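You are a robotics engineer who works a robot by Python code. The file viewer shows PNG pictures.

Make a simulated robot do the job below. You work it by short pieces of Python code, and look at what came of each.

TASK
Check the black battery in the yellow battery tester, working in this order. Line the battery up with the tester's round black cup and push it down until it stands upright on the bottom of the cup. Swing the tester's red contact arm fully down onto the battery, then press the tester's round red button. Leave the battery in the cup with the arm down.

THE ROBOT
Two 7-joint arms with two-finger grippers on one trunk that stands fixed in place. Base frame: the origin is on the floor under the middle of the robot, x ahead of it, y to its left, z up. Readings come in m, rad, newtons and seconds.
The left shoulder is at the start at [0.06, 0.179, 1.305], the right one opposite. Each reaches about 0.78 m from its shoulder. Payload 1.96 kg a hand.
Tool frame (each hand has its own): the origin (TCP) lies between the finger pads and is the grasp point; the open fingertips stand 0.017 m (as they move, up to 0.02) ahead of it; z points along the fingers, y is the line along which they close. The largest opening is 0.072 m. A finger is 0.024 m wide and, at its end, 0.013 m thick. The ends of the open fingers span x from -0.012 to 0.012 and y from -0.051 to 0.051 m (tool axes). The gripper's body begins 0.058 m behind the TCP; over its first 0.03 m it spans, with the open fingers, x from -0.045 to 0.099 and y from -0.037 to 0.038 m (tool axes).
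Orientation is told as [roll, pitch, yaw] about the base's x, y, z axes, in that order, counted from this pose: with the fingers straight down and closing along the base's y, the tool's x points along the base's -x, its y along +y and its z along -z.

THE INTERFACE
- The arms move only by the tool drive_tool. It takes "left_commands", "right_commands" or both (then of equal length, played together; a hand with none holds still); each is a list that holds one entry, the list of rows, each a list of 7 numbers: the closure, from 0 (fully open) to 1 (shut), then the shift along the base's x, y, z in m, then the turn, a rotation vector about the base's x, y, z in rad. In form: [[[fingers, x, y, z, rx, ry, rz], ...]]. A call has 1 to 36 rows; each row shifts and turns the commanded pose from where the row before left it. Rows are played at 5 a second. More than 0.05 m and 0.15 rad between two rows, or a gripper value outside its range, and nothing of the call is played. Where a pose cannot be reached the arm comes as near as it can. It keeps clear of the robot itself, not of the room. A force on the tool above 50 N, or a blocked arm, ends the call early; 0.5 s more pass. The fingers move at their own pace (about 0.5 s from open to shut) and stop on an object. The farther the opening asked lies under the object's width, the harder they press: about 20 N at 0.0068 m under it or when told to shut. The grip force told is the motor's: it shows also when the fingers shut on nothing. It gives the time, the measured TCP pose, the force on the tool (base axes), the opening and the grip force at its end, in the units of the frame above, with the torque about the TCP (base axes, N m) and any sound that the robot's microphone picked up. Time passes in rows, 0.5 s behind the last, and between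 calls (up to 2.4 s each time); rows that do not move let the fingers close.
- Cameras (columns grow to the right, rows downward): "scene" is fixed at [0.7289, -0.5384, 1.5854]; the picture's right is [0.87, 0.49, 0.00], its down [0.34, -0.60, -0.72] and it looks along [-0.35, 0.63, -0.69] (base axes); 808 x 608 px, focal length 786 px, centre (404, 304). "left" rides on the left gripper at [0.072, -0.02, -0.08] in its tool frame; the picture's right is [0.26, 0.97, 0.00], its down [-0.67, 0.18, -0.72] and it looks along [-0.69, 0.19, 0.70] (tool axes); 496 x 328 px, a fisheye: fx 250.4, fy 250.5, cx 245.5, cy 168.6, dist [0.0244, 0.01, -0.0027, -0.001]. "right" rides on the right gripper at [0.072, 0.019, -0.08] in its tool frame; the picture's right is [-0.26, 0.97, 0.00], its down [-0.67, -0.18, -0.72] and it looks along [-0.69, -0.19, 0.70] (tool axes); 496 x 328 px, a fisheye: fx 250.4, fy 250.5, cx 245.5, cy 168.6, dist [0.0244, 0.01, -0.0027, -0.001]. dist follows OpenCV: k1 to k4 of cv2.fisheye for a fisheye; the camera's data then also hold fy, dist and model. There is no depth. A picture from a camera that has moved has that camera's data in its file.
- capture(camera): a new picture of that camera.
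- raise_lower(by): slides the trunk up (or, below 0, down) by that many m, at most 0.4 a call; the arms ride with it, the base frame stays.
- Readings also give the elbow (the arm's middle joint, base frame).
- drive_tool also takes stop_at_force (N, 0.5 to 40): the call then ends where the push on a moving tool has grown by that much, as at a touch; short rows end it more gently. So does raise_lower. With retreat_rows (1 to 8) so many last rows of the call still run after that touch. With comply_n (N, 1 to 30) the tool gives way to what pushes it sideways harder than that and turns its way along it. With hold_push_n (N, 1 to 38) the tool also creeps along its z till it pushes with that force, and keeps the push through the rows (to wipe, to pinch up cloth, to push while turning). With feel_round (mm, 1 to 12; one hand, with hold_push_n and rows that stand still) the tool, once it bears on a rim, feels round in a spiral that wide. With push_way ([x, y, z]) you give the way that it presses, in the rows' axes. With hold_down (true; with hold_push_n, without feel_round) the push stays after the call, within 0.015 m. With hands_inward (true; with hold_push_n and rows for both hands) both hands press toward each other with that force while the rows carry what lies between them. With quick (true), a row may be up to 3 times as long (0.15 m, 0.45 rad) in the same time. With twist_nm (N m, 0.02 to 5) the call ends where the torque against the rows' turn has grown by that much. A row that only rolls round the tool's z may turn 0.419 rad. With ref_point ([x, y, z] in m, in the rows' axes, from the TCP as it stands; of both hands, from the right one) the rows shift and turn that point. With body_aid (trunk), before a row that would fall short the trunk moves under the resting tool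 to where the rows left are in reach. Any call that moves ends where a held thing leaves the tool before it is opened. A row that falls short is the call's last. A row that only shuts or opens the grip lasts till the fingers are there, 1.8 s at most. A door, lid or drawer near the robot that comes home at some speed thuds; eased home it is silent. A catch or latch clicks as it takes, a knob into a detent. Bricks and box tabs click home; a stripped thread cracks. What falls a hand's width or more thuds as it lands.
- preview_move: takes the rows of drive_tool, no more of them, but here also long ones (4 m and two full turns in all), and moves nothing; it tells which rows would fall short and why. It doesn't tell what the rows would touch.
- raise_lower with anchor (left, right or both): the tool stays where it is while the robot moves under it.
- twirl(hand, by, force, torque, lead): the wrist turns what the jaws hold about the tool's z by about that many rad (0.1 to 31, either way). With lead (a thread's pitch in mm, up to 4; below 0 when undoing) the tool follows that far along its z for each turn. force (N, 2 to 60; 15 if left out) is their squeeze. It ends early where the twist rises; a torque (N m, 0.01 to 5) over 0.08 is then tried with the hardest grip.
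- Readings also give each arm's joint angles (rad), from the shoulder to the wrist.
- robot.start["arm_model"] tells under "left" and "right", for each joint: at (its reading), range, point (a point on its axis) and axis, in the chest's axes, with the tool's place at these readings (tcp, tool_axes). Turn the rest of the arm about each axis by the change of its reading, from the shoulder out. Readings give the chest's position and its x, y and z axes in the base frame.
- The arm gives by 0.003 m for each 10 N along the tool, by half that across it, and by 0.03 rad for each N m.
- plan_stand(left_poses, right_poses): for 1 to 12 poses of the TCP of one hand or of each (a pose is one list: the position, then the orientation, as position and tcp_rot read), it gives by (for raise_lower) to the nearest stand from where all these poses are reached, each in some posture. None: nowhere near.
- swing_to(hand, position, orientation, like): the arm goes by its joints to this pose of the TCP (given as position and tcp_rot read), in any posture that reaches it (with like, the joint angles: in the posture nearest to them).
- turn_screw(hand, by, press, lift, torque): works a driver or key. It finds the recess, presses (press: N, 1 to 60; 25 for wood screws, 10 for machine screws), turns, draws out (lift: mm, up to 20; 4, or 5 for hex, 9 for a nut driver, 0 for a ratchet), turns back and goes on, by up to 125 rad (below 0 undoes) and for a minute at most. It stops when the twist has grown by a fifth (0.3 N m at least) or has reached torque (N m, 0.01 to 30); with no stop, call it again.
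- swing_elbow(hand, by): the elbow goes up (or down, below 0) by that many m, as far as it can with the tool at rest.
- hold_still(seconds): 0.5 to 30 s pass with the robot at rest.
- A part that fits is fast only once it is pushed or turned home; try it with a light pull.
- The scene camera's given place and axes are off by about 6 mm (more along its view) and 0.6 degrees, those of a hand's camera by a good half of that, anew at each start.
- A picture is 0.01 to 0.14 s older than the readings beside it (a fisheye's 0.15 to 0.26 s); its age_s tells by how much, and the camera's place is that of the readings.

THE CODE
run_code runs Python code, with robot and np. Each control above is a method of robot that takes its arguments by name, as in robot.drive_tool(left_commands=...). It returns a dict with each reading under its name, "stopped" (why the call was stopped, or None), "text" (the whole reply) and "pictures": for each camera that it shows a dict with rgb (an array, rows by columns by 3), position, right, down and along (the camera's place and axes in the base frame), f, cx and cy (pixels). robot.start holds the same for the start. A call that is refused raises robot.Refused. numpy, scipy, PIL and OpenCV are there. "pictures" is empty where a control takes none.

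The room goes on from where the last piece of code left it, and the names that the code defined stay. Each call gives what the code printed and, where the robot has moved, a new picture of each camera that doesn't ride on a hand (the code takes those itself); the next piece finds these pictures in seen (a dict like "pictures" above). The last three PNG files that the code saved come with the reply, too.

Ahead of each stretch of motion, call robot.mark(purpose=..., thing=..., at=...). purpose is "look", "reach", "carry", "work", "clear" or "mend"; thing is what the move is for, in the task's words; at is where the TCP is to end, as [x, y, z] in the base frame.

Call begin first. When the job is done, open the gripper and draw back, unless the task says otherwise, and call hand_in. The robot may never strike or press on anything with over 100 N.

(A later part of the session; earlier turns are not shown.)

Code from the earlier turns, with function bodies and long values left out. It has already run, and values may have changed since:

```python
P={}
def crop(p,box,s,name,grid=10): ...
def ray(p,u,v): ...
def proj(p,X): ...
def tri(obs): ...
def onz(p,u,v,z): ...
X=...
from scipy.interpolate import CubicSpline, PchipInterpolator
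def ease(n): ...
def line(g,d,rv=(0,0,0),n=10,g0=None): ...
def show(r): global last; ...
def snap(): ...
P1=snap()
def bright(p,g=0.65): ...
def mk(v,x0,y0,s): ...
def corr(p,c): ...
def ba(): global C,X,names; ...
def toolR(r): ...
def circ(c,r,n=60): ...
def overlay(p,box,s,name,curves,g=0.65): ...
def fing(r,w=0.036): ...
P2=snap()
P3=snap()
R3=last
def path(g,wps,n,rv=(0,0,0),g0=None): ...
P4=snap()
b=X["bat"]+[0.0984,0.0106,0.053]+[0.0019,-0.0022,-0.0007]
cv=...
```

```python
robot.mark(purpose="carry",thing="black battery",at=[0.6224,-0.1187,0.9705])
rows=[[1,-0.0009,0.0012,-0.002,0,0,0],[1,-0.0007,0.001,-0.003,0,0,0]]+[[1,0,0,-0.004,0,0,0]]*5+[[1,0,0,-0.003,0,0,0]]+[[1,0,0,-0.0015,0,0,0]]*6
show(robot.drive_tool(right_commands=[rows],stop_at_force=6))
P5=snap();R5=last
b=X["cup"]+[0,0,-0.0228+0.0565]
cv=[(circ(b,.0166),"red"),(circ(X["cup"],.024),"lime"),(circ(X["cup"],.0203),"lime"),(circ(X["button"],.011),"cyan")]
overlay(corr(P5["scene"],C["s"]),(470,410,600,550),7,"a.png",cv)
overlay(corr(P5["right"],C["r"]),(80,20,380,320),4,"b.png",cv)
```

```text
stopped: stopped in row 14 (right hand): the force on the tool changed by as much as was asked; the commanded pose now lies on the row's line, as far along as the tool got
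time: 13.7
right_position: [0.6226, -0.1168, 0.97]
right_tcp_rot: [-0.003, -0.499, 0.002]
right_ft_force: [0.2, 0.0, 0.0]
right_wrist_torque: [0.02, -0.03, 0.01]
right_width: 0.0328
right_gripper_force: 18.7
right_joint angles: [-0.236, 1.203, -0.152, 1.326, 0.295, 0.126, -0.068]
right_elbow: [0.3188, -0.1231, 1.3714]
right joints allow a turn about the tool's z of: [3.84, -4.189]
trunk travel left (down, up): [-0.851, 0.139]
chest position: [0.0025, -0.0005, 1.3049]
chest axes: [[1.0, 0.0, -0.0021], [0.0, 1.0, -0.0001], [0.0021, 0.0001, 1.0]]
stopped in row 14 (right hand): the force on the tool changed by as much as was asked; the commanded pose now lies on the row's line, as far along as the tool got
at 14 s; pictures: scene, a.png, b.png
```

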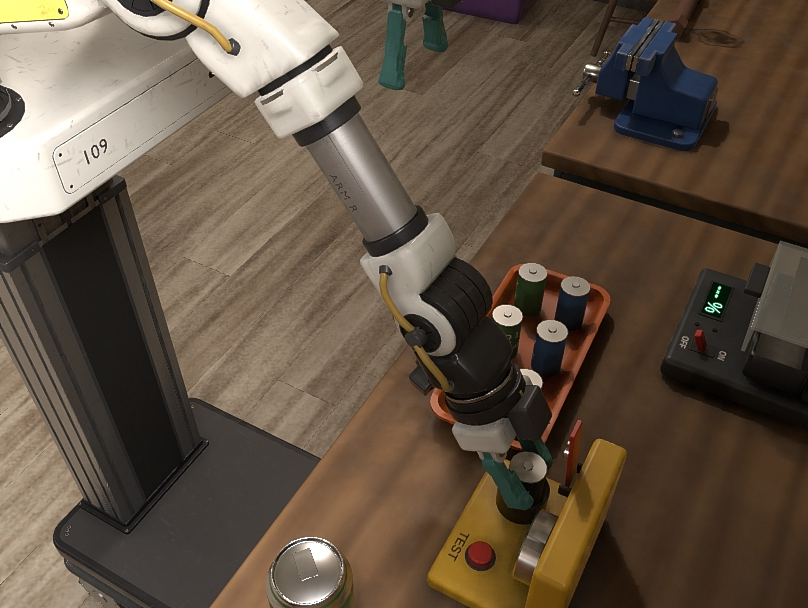

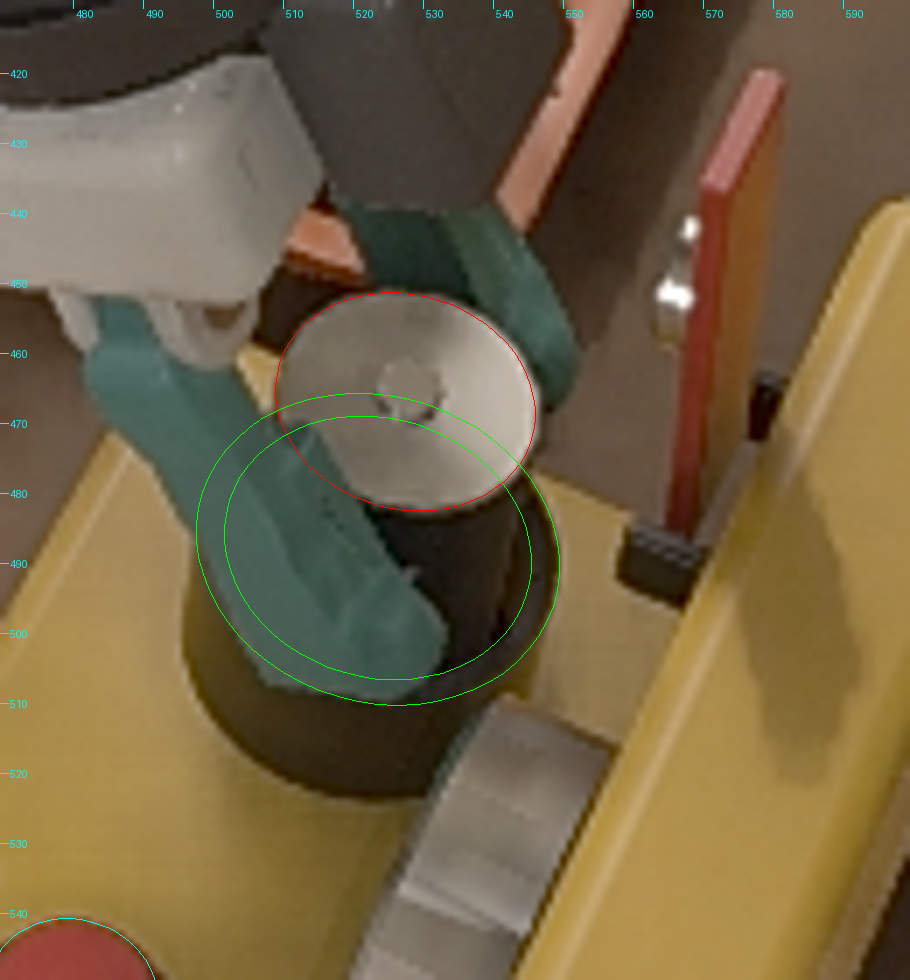

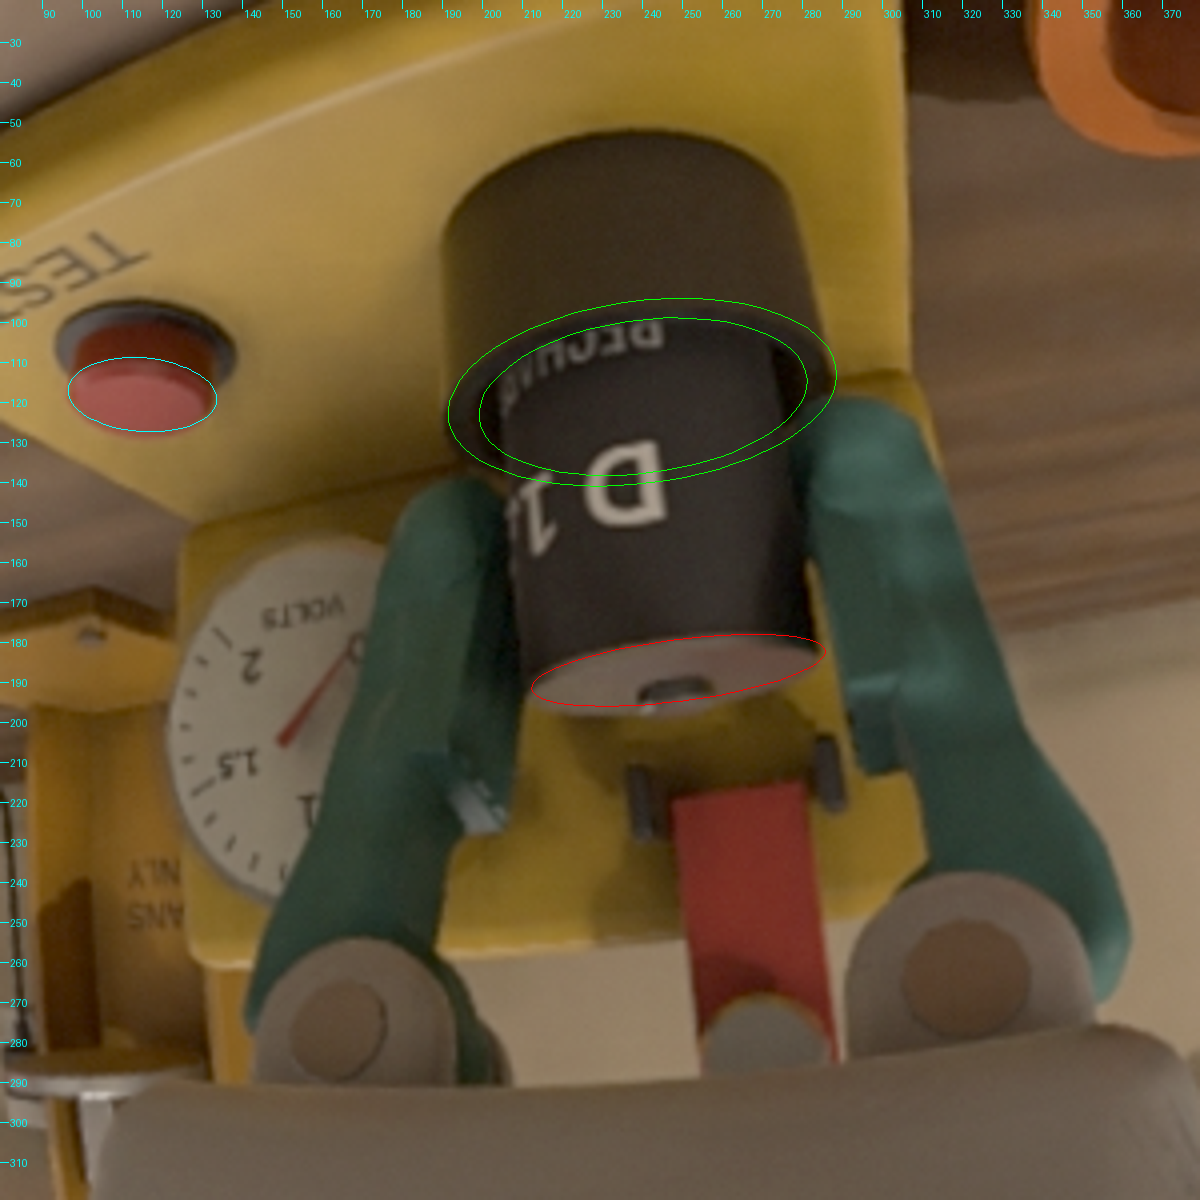

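```python
def armbox(H,phi,y=-0.1195,Lg=0.0685,t=0.004,w=0.019,off=0.0):
    a=np.array([-np.sin(phi),0,np.cos(phi)]);n=np.array([np.cos(phi),0,np.sin(phi)]);h=np.array([H[0],y,H[1]]);Y=np.array([0,1,0.])
    out=[]
    for sg,col in((-1,"cyan"),(1,"yellow")):
        out.append((np.array([h+a*r+Y*w/2*k+n*(off+sg*t/2) for r,k in[(0,-1),(Lg/2,-1),(Lg,-1),(Lg,1),(Lg/2,1),(0,1),(0,-1)]]),col))
    return out
s5=corr(P5["scene"],C["s"]);r5=corr(P5["right"],C["r"]);r1=corr(P1["right"],C["r"]);r2=corr(P2["right"],C["r"]);r4=corr(P4["right"],C["r"]);l0=corr(P["left"],C["l"])
print("arm root -y front",tri([(r5,80+672/4-.5,20+799/4-.5),(r1,155+620/5-.5,20+820/5-.5),(r2,100+740/4-.5,20+888/4-.5),(l0,45+427/8-.5,45+838/8-.5)]))
print("arm root +y front",tri([(r5,80+803/4-.5,20+782/4-.5),(r1,155+703/5-.5,20+809/5-.5),(l0,45+497/8-.5,45+850/8-.5)]))
print("bracket -y front",tri([(r5,80+641/4-.5,20+805/4-.5),(r1,155+602/5-.5,20+826/5-.5),(s5,480+636/8-.5,410+625/8-.5)]))
print("stud",tri([(r4,80+750/4-.5,910/4-.5),(r1,155+689/5-.5,20+978/5-.5),(s5,480+686/8-.5,410+325/8-.5)]))
print("button",tri([(r4,80+171/4-.5,300/4-.5),(r5,80+145/4-.5,20+402/4-.5),(r1,155+275/5-.5,20+559/5-.5),(s5,395+427/5-.5,410+713/5-.5)]))
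cv=armbox((0.6645,0.991),0.06)
overlay(s5,(530,405,630,515),8,"a.png",cv)
overlay(r5,(210,180,320,300),8,"b.png",cv)
overlay(corr(P5["left"],C["l"]),(55,100,145,190),10,"c.png",cv)
```

```text
arm root -y front (array([ 0.66448972, -0.12909128,  0.99012875]), [0.0011, 0.0001, 0.0008, 0.0002])
arm root +y front (array([ 0.66291272, -0.10974276,  0.99128207]), [0.0003, 0.0002, 0.0004])
bracket -y front (array([ 0.66027278, -0.13332327,  0.99154949]), [0.0004, 0.0004, 0.0001])
stud (array([ 0.6557416 , -0.12021815,  1.02830996]), [0.0009, 0.0015, 0.0006])
button (array([ 0.61577318, -0.18970291,  0.9311211 ]), [0.001, 0.0006, 0.0005, 0.0002])
at 14 s; pictures: a.png, b.png, c.png
```

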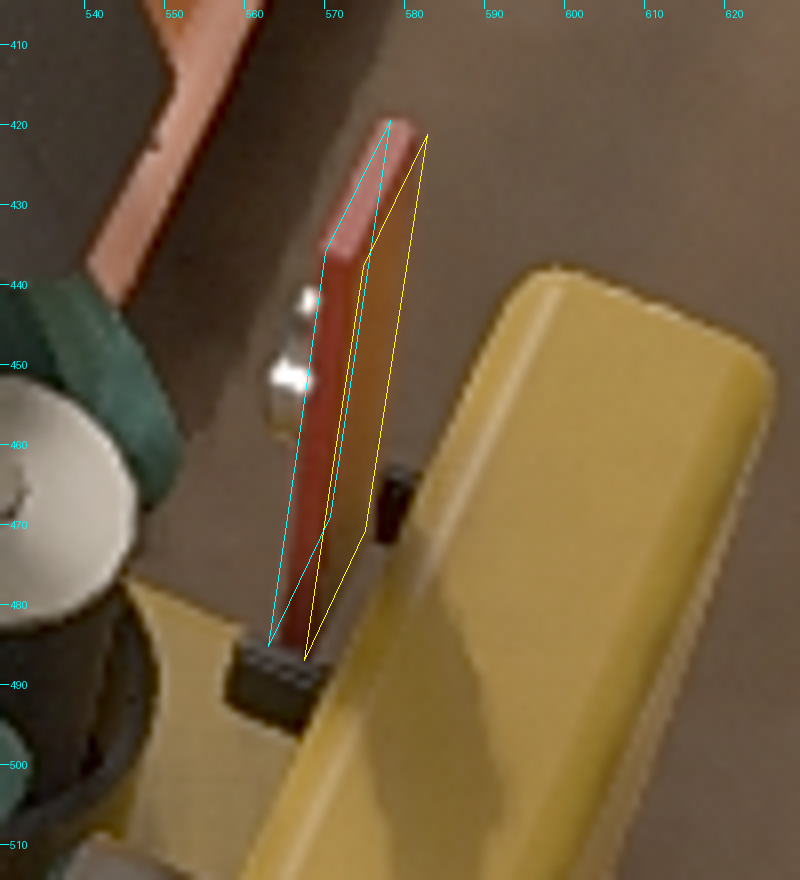

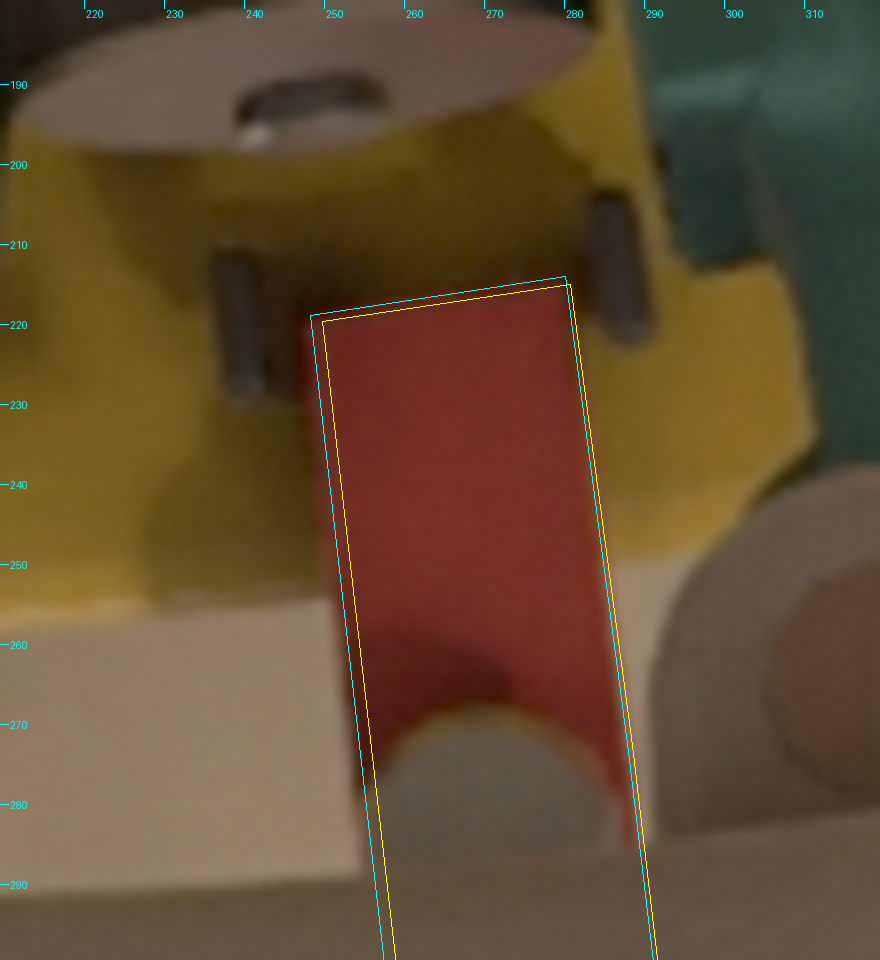

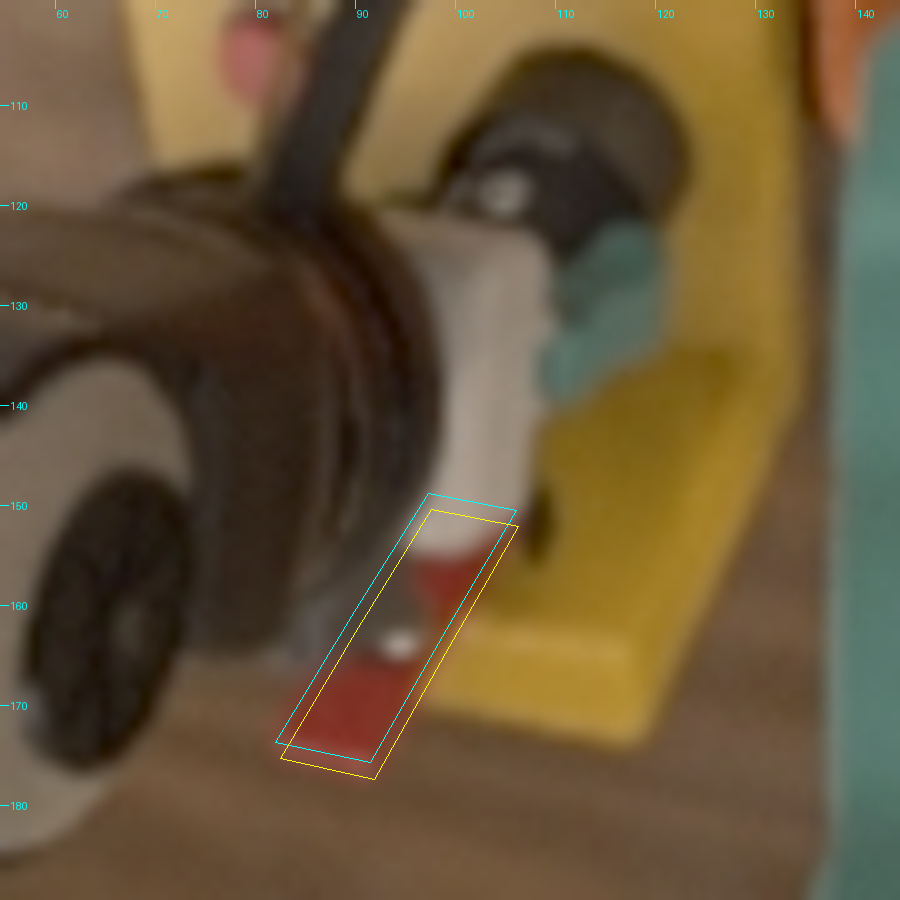

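```python
H=np.array([0.6655,0.991]);th=0.5
f=np.array([np.sin(th),-np.cos(th)]);tx=np.array([-np.cos(th),-np.sin(th)])
p0=np.array([0.6228,-0.1185,0.970])
wps=np.array([p0,[0.620,-0.1185,1.02],[0.625,-0.119,1.072],[0.645,-0.1192,1.096],[0.669,-0.1192,1.089],[0.685,-0.1192,1.056]])
rows=path(0.3,wps,14)
pp=p0+np.cumsum(np.array(rows)[:,1:4],0)
armpts=np.array([H+r*np.array([-np.sin(.087),np.cos(.087)]) for r in np.linspace(0,.0685,40)])
g=0.3
for row,q in zip(rows,pp):
    if q[2]>1.025: g=min(1,g+0.24)
    row[0]=g
    d=armpts-q[[0,2]];u=d@f;v=d@tx
    cf=np.hypot(np.maximum(0,np.maximum(u-.02,-.06-u)),np.maximum(0,abs(v)-.012)).min()
    cb=np.hypot(np.maximum(0,u+.058),np.maximum(0,np.maximum(v-.099,-.045-v))).min()
    print(q.round(4),round(g,2),round(cf,4),round(cb,4))
print(robot.preview_move(right_commands=[rows])["text"])
robot.mark(purpose="clear",thing="black battery",at=[0.6228,-0.1185,0.970])
show(robot.drive_tool(right_commands=[[[0.3,0,0,0,0,0,0]]]))
if last["right_width"]>0.045:
    robot.mark(purpose="reach",thing="red contact arm",at=[0.685,-0.1192,1.056])
    show(robot.drive_tool(right_commands=[rows]))
P6=snap();R6=last
b=X["cup"]+[0,0,-0.0228+0.0565]
cv=[(circ(b,.0166),"red"),(circ(X["cup"],.024),"lime")]+armbox(H,0.087,t=.003)+fing(last,0.0)
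overlay(corr(P6["scene"],C["s"]),(480,350,660,540),5,"a.png",cv)
overlay(corr(P6["right"],C["r"]),(100,0,400,300),4,"b.png",cv)
```

```text
[ 0.6225 -0.1185  0.9724] 0.3 0.0346 0.0265
[ 0.6217 -0.1185  0.9797] 0.3 0.0319 0.0267
[ 0.6208 -0.1185  0.9913] 0.3 0.0271 0.0274
[ 0.6202 -0.1185  1.0067] 0.3 0.0248 0.0341
[ 0.6201 -0.1185  1.0252] 0.54 0.0233 0.0475
[ 0.6213 -0.1187  1.0466] 0.78 0.0202 0.0652
[ 0.6242 -0.119   1.0679] 1 0.0155 0.0825
[ 0.6337 -0.1191  1.0886] 1 0.0182 0.0962
[ 0.6509 -0.1192  1.0954] 1 0.0158 0.0938
[ 0.669  -0.1192  1.089 ] 1 0.0107 0.0796
[ 0.6778 -0.1192  1.0791] 1 0.0135 0.0666
[ 0.6827 -0.1192  1.0675] 1 0.0123 0.0542
[ 0.6846 -0.1192  1.0591] 1 0.0099 0.0458
[ 0.685  -0.1192  1.056 ] 1 0.0088 0.043
every row is in reach
stopped: None
time: 14.4
right_position: [0.6221, -0.1171, 0.9701]
right_tcp_rot: [-0.003, -0.499, 0.002]
right_ft_force: [-1.5, 0.7, -0.4]
right_mean force: [-0.01, 0.1, -0.06]
right_wrist_torque: [0.0, 0.0, 0.01]
right_width: 0.0508
right_gripper_force: 0.1
right_joint angles: [-0.234, 1.201, -0.15, 1.332, 0.295, 0.124, -0.068]
right_elbow: [0.3157, -0.1213, 1.3703]
right joints allow a turn about the tool's z of: [3.84, -4.189]
trunk travel left (down, up): [-0.851, 0.139]
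chest position: [0.0025, -0.0005, 1.3049]
chest axes: [[1.0, 0.0, -0.0021], [0.0, 1.0, -0.0001], [0.0021, 0.0001, 1.0]]
stopped: None
time: 17.6
right_position: [0.6843, -0.1174, 1.0574]
right_tcp_rot: [-0.001, -0.499, 0.002]
right_ft_force: [0.4, -0.2, -0.4]
right_wrist_torque: [0.02, -0.02, 0.04]
right_width: 0.0003
right_gripper_force: 19.1
right_joint angles: [-0.234, 1.173, -0.225, 1.045, 0.264, 0.445, -0.012]
right_elbow: [0.3187, -0.126, 1.377]
right joints allow a turn about the tool's z of: [3.316, -3.665]
trunk travel left (down, up): [-0.851, 0.139]
chest position: [0.0026, -0.0006, 1.3049]
chest axes: [[1.0, 0.0, -0.0022], [0.0, 1.0, 0.0], [0.0022, 0.0, 1.0]]
at 18 s; pictures: scene, a.png, b.png
```

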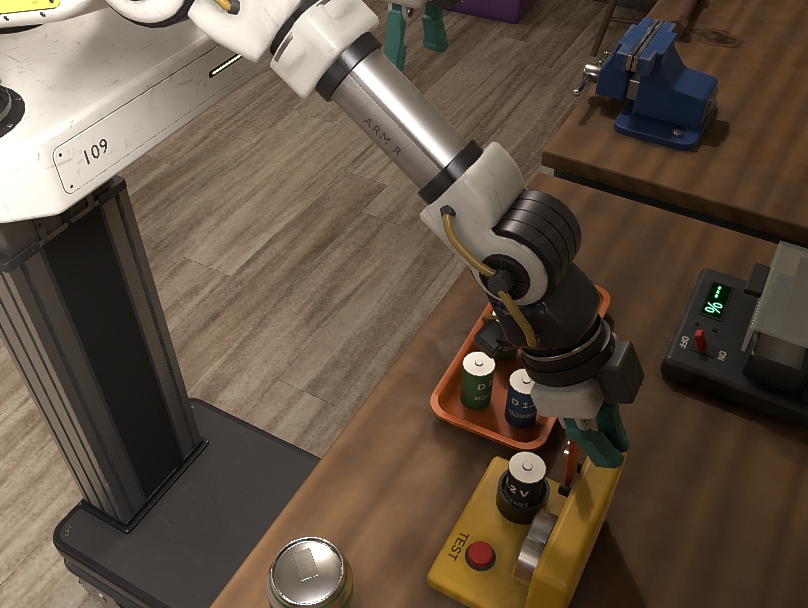

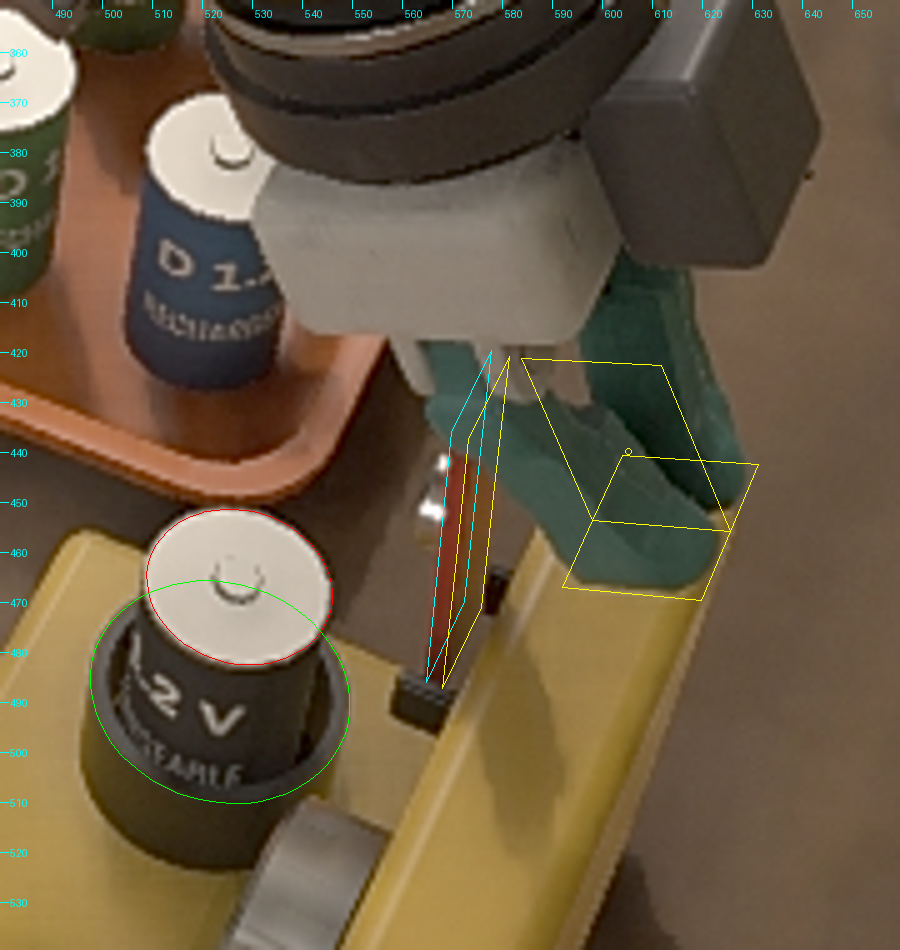

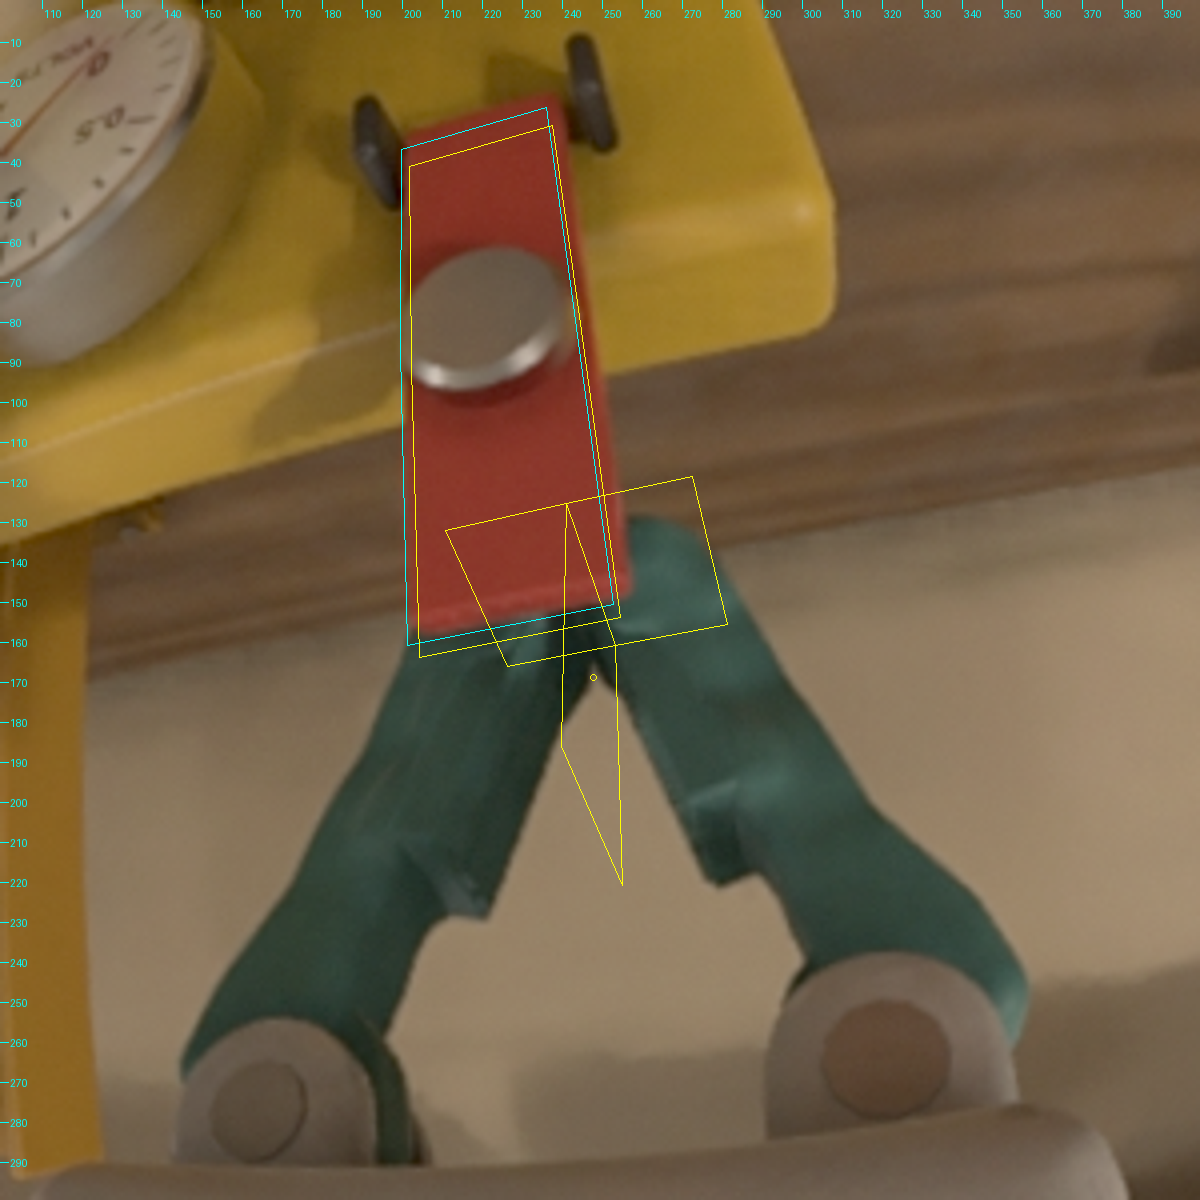

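```python
def tcp_arc(phi,r=0.054):
    a=np.array([-np.sin(phi),np.cos(phi)]);n=np.array([np.cos(phi),np.sin(phi)])
    q=H+r*a+0.0065*n+[-0.0005,0.0134];return np.array([q[0],-0.1192,q[1]])
cur=np.array([0.6845,-0.1182,1.0568])
pts=[cur]+[tcp_arc(p) for p in np.linspace(-0.15,1.5,20)]+[tcp_arc(p) for p in np.arange(1.54,1.76,0.03)]
pts=np.array(pts);print(pts[[0,1,2,10,20,-1]].round(4))
rows=[[1,*map(float,d),0,0,0] for d in np.diff(pts,axis=0)]
robot.mark(purpose="work",thing="red contact arm",at=[0.611,-0.1192,1.010])
show(robot.drive_tool(right_commands=[rows],stop_at_force=6))
P7=snap();R7=last
cv=[(circ(b,.0166),"red"),(circ(X["cup"],.024),"lime"),(circ(X["button"],.011),"cyan")]+armbox(H,np.pi/2,t=.003)
overlay(corr(P7["scene"],C["s"]),(450,400,630,590),5,"a.png",cv)
overlay(corr(P7["right"],C["r"]),(80,0,380,260),4,"b.png",cv)
```

```text
[[ 0.6845 -0.1182  1.0568]
 [ 0.6795 -0.1192  1.0568]
 [ 0.6749 -0.1192  1.0579]
 [ 0.6384 -0.1192  1.0518]
 [ 0.6116 -0.1192  1.0147]
 [ 0.6107 -0.1192  1.0012]]
stopped: stopped in row 27 (right hand): the force on the tool changed by as much as was asked; the commanded pose now lies on the row's line, as far along as the tool got
time: 23.5
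right_position: [0.609, -0.1194, 1.0093]
right_tcp_rot: [-0.001, -0.499, 0.002]
right_ft_force: [1.0, 1.1, 0.3]
right_wrist_torque: [0.02, -0.01, 0.0]
right_width: 0.0003
right_gripper_force: 15.6
right_joint angles: [-0.237, 1.056, -0.147, 1.473, 0.269, 0.126, -0.063]
right_elbow: [0.3038, -0.1256, 1.41]
right joints allow a turn about the tool's z of: [3.84, -4.189]
trunk travel left (down, up): [-0.851, 0.139]
chest position: [0.0024, -0.0004, 1.3048]
chest axes: [[1.0, 0.0, -0.002], [0.0, 1.0, -0.0002], [0.002, 0.0002, 1.0]]
heard: click
stopped in row 27 (right hand): the force on the tool changed by as much as was asked; the commanded pose now lies on the row's line, as far along as the tool got
at 24 s; pictures: scene, a.png, b.png
```

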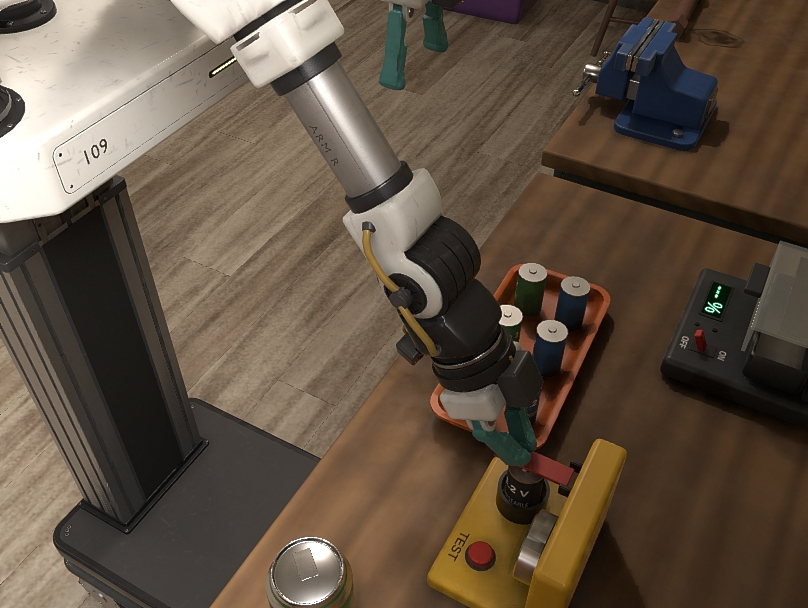

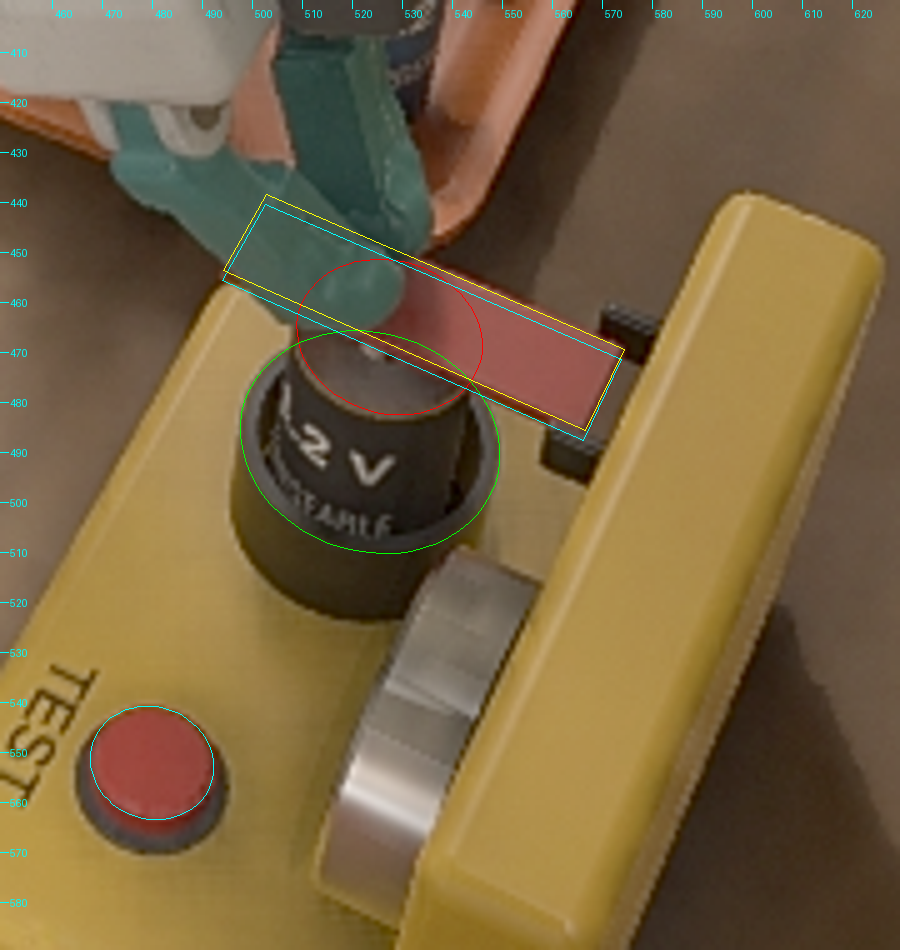

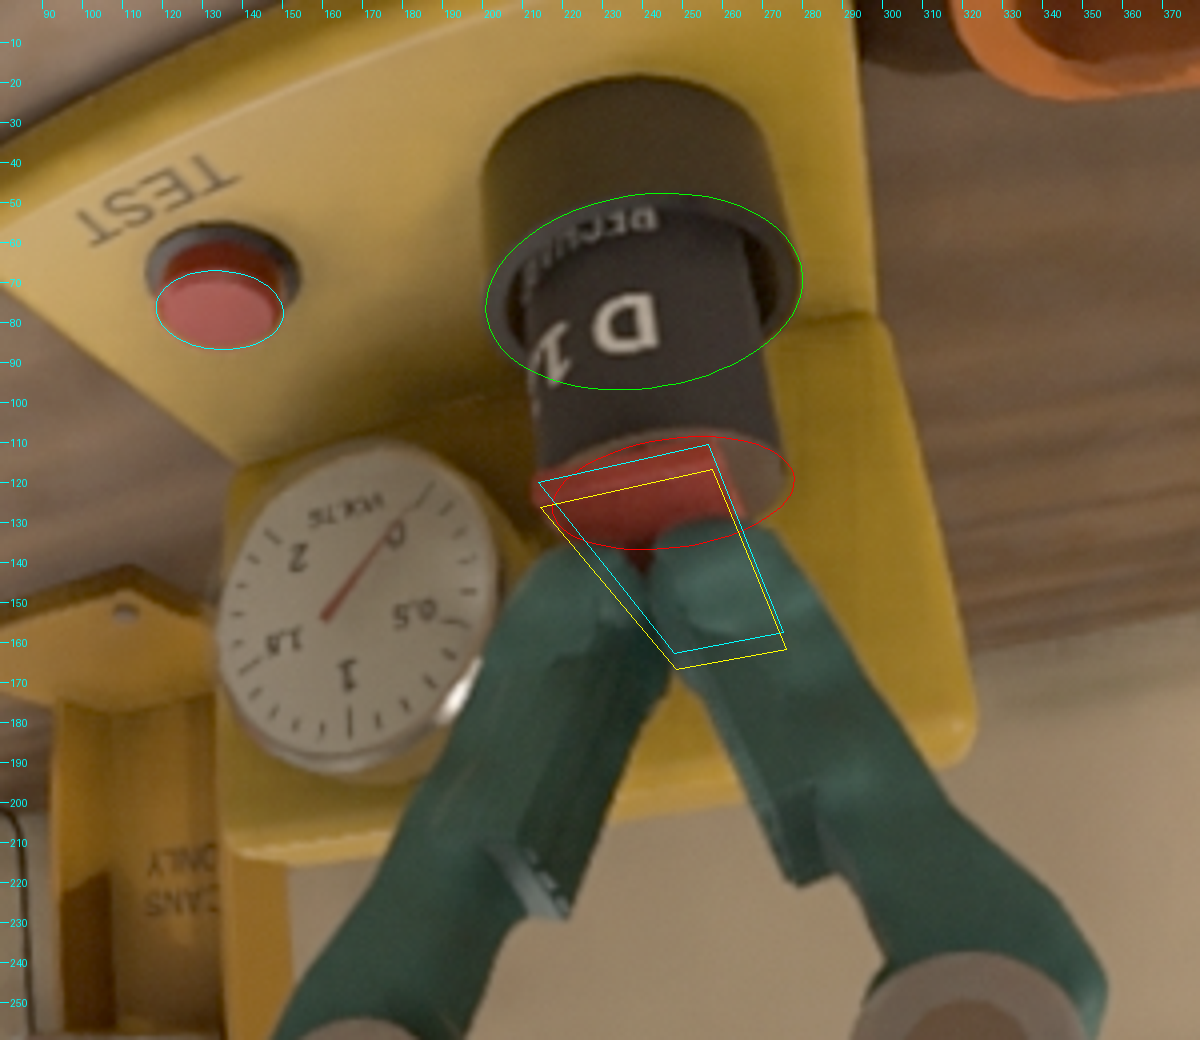

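```python
wps=[[0.6095,-0.1192,1.0095],[0.6095,-0.124,1.024],[0.611,-0.15,1.027],[0.614,-0.18,1.003],[0.6155,-0.1895,0.975],[0.6155,-0.1897,0.958]]
rows=path(1,wps,10)
print(robot.preview_move(right_commands=[rows])["text"])
robot.mark(purpose="reach",thing="round red button",at=wps[-1])
show(robot.drive_tool(right_commands=[rows]))
P8=snap();R8=last
cv=[(circ(b,.0166),"red"),(circ(X["button"],.011),"cyan")]+armbox(H,np.pi/2,t=.003)
overlay(corr(P8["scene"],C["s"]),(430,410,610,590),6,"a.png",cv)
overlay(corr(P8["right"],C["r"]),(150,60,480,320),4,"b.png",cv+[(np.array([X["button"],X["button"]+[0,0,.025]]),"lime")])
overlay(corr(P8["left"],C["l"]),(55,85,145,190),9,"c.png",[])
```

```text
every row is in reach
stopped: None
time: 25.9
right_position: [0.6167, -0.1912, 0.9562]
right_tcp_rot: [-0.001, -0.499, 0.002]
right_ft_force: [-0.9, -0.5, 0.1]
right_wrist_torque: [-0.01, -0.04, 0.01]
right_width: 0.0003
right_gripper_force: 19.5
right_joint angles: [0.028, 1.215, 0.0, 1.356, 0.194, 0.07, -0.218]
right_elbow: [0.3235, -0.1852, 1.3681]
right joints allow a turn about the tool's z of: [4.189, -4.014]
trunk travel left (down, up): [-0.851, 0.139]
chest position: [0.0025, -0.001, 1.3049]
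chest axes: [[1.0, 0.0, -0.0022], [0.0, 1.0, 0.0003], [0.0022, -0.0003, 1.0]]
at 26 s; pictures: scene, a.png, b.png, c.png
```

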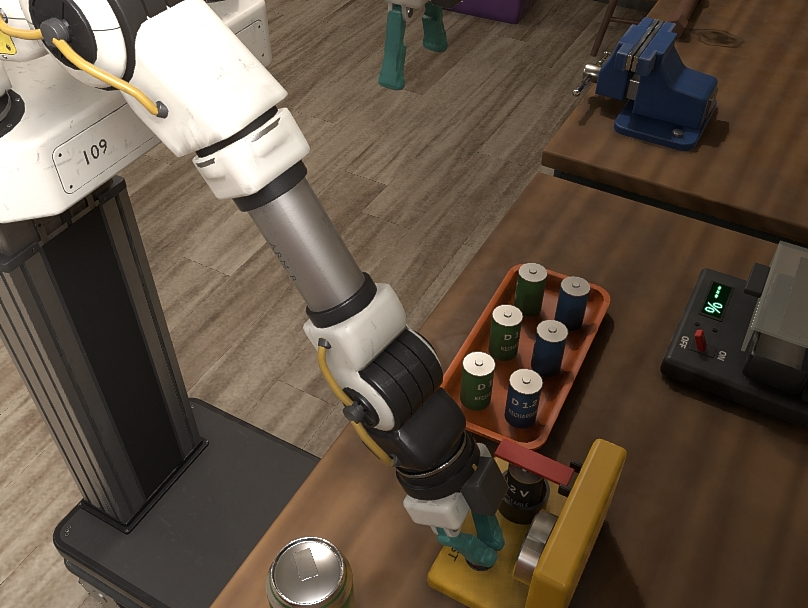

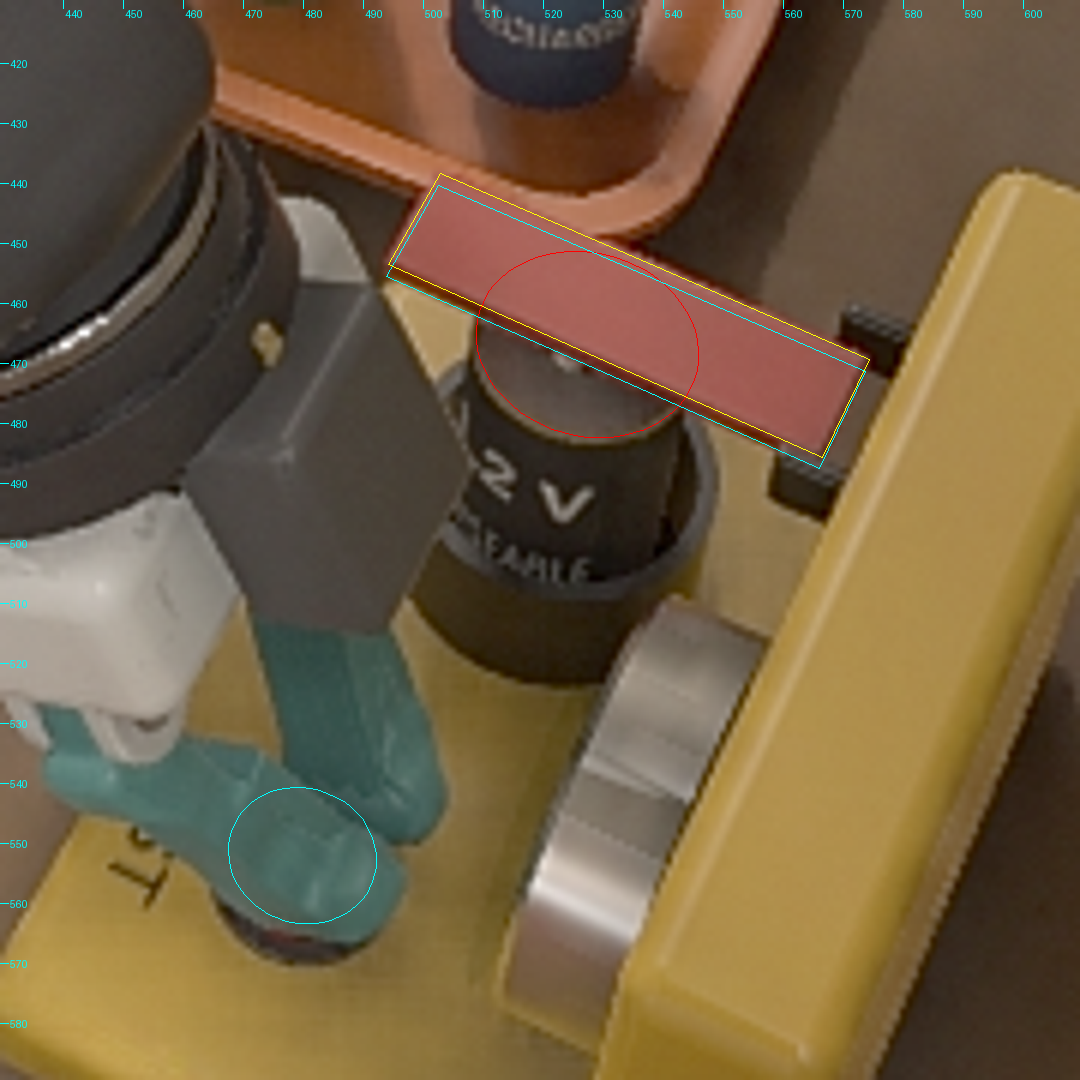

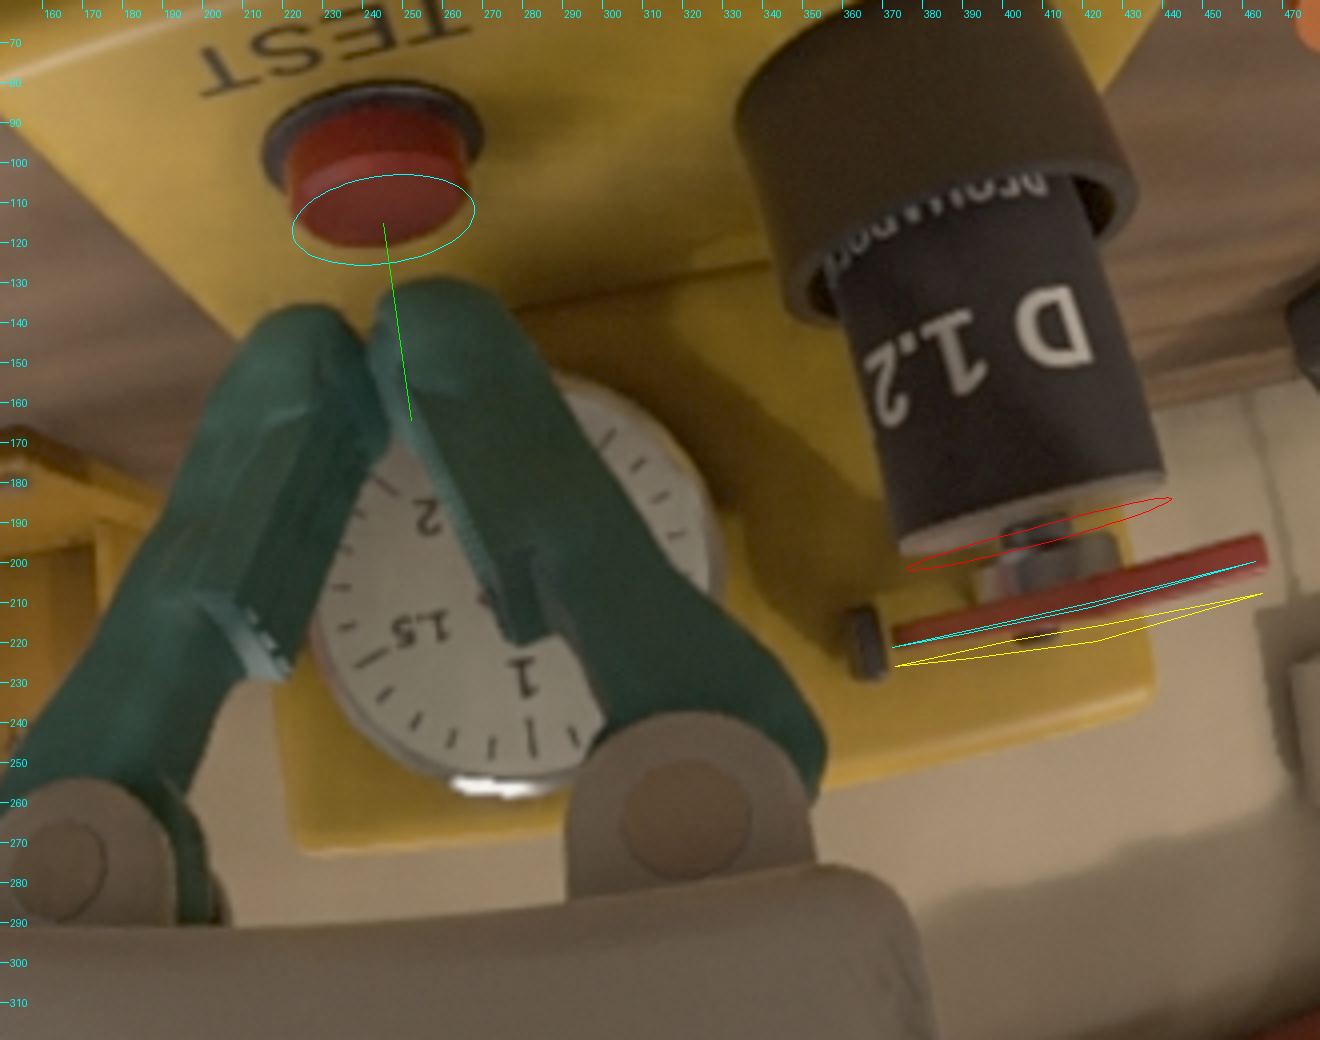

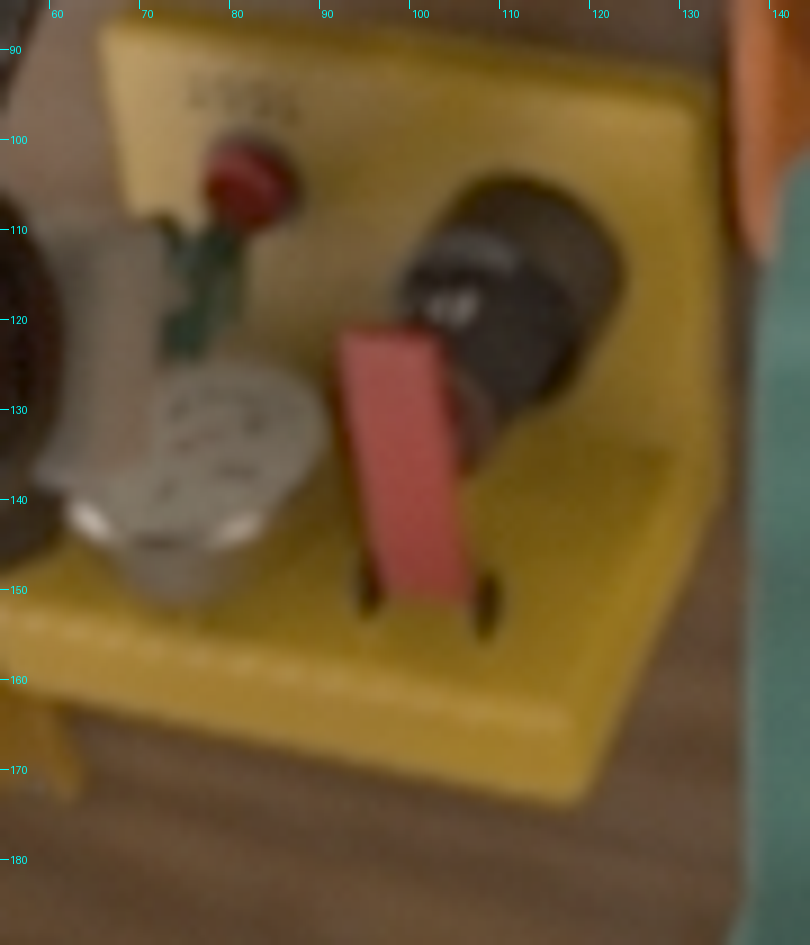

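```python
robot.mark(purpose="work",thing="round red button",at=[0.6158,-0.1897,0.943])
rows=[[1,-0.0003,0.0005,-0.003,0,0,0]]*2+[[1,0,0,-0.002,0,0,0]]*2+[[1,0,0,-0.0015,0,0,0]]*7
show(robot.drive_tool(right_commands=[rows],stop_at_force=9))
P9=snap();R9=last
overlay(corr(P9["right"],C["r"]),(150,60,480,320),4,"b.png",[])
overlay(corr(P9["left"],C["l"]),(55,85,145,190),9,"c.png",[])
```

```text
stopped: stopped in row 10 (right hand): the force on the tool changed by as much as was asked; the commanded pose now lies on the row's line, as far along as the tool got
time: 28.5
right_position: [0.6168, -0.1885, 0.9443]
right_tcp_rot: [-0.001, -0.507, 0.002]
right_ft_force: [1.0, -0.6, 1.7]
right_wrist_torque: [-0.01, -0.01, 0.0]
right_width: 0.0003
right_gripper_force: 15.9
right_joint angles: [0.024, 1.25, 0.002, 1.332, 0.192, 0.052, -0.216]
right_elbow: [0.3285, -0.1843, 1.3605]
right joints allow a turn about the tool's z of: [4.189, -4.014]
trunk travel left (down, up): [-0.851, 0.139]
chest position: [0.0025, -0.0009, 1.3048]
chest axes: [[1.0, 0.0, -0.0021], [0.0, 1.0, 0.0003], [0.0021, -0.0003, 1.0]]
heard: click
stopped in row 10 (right hand): the force on the tool changed by as much as was asked; the commanded pose now lies on the row's line, as far along as the tool got
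at 28 s; pictures: scene, b.png, c.png
```

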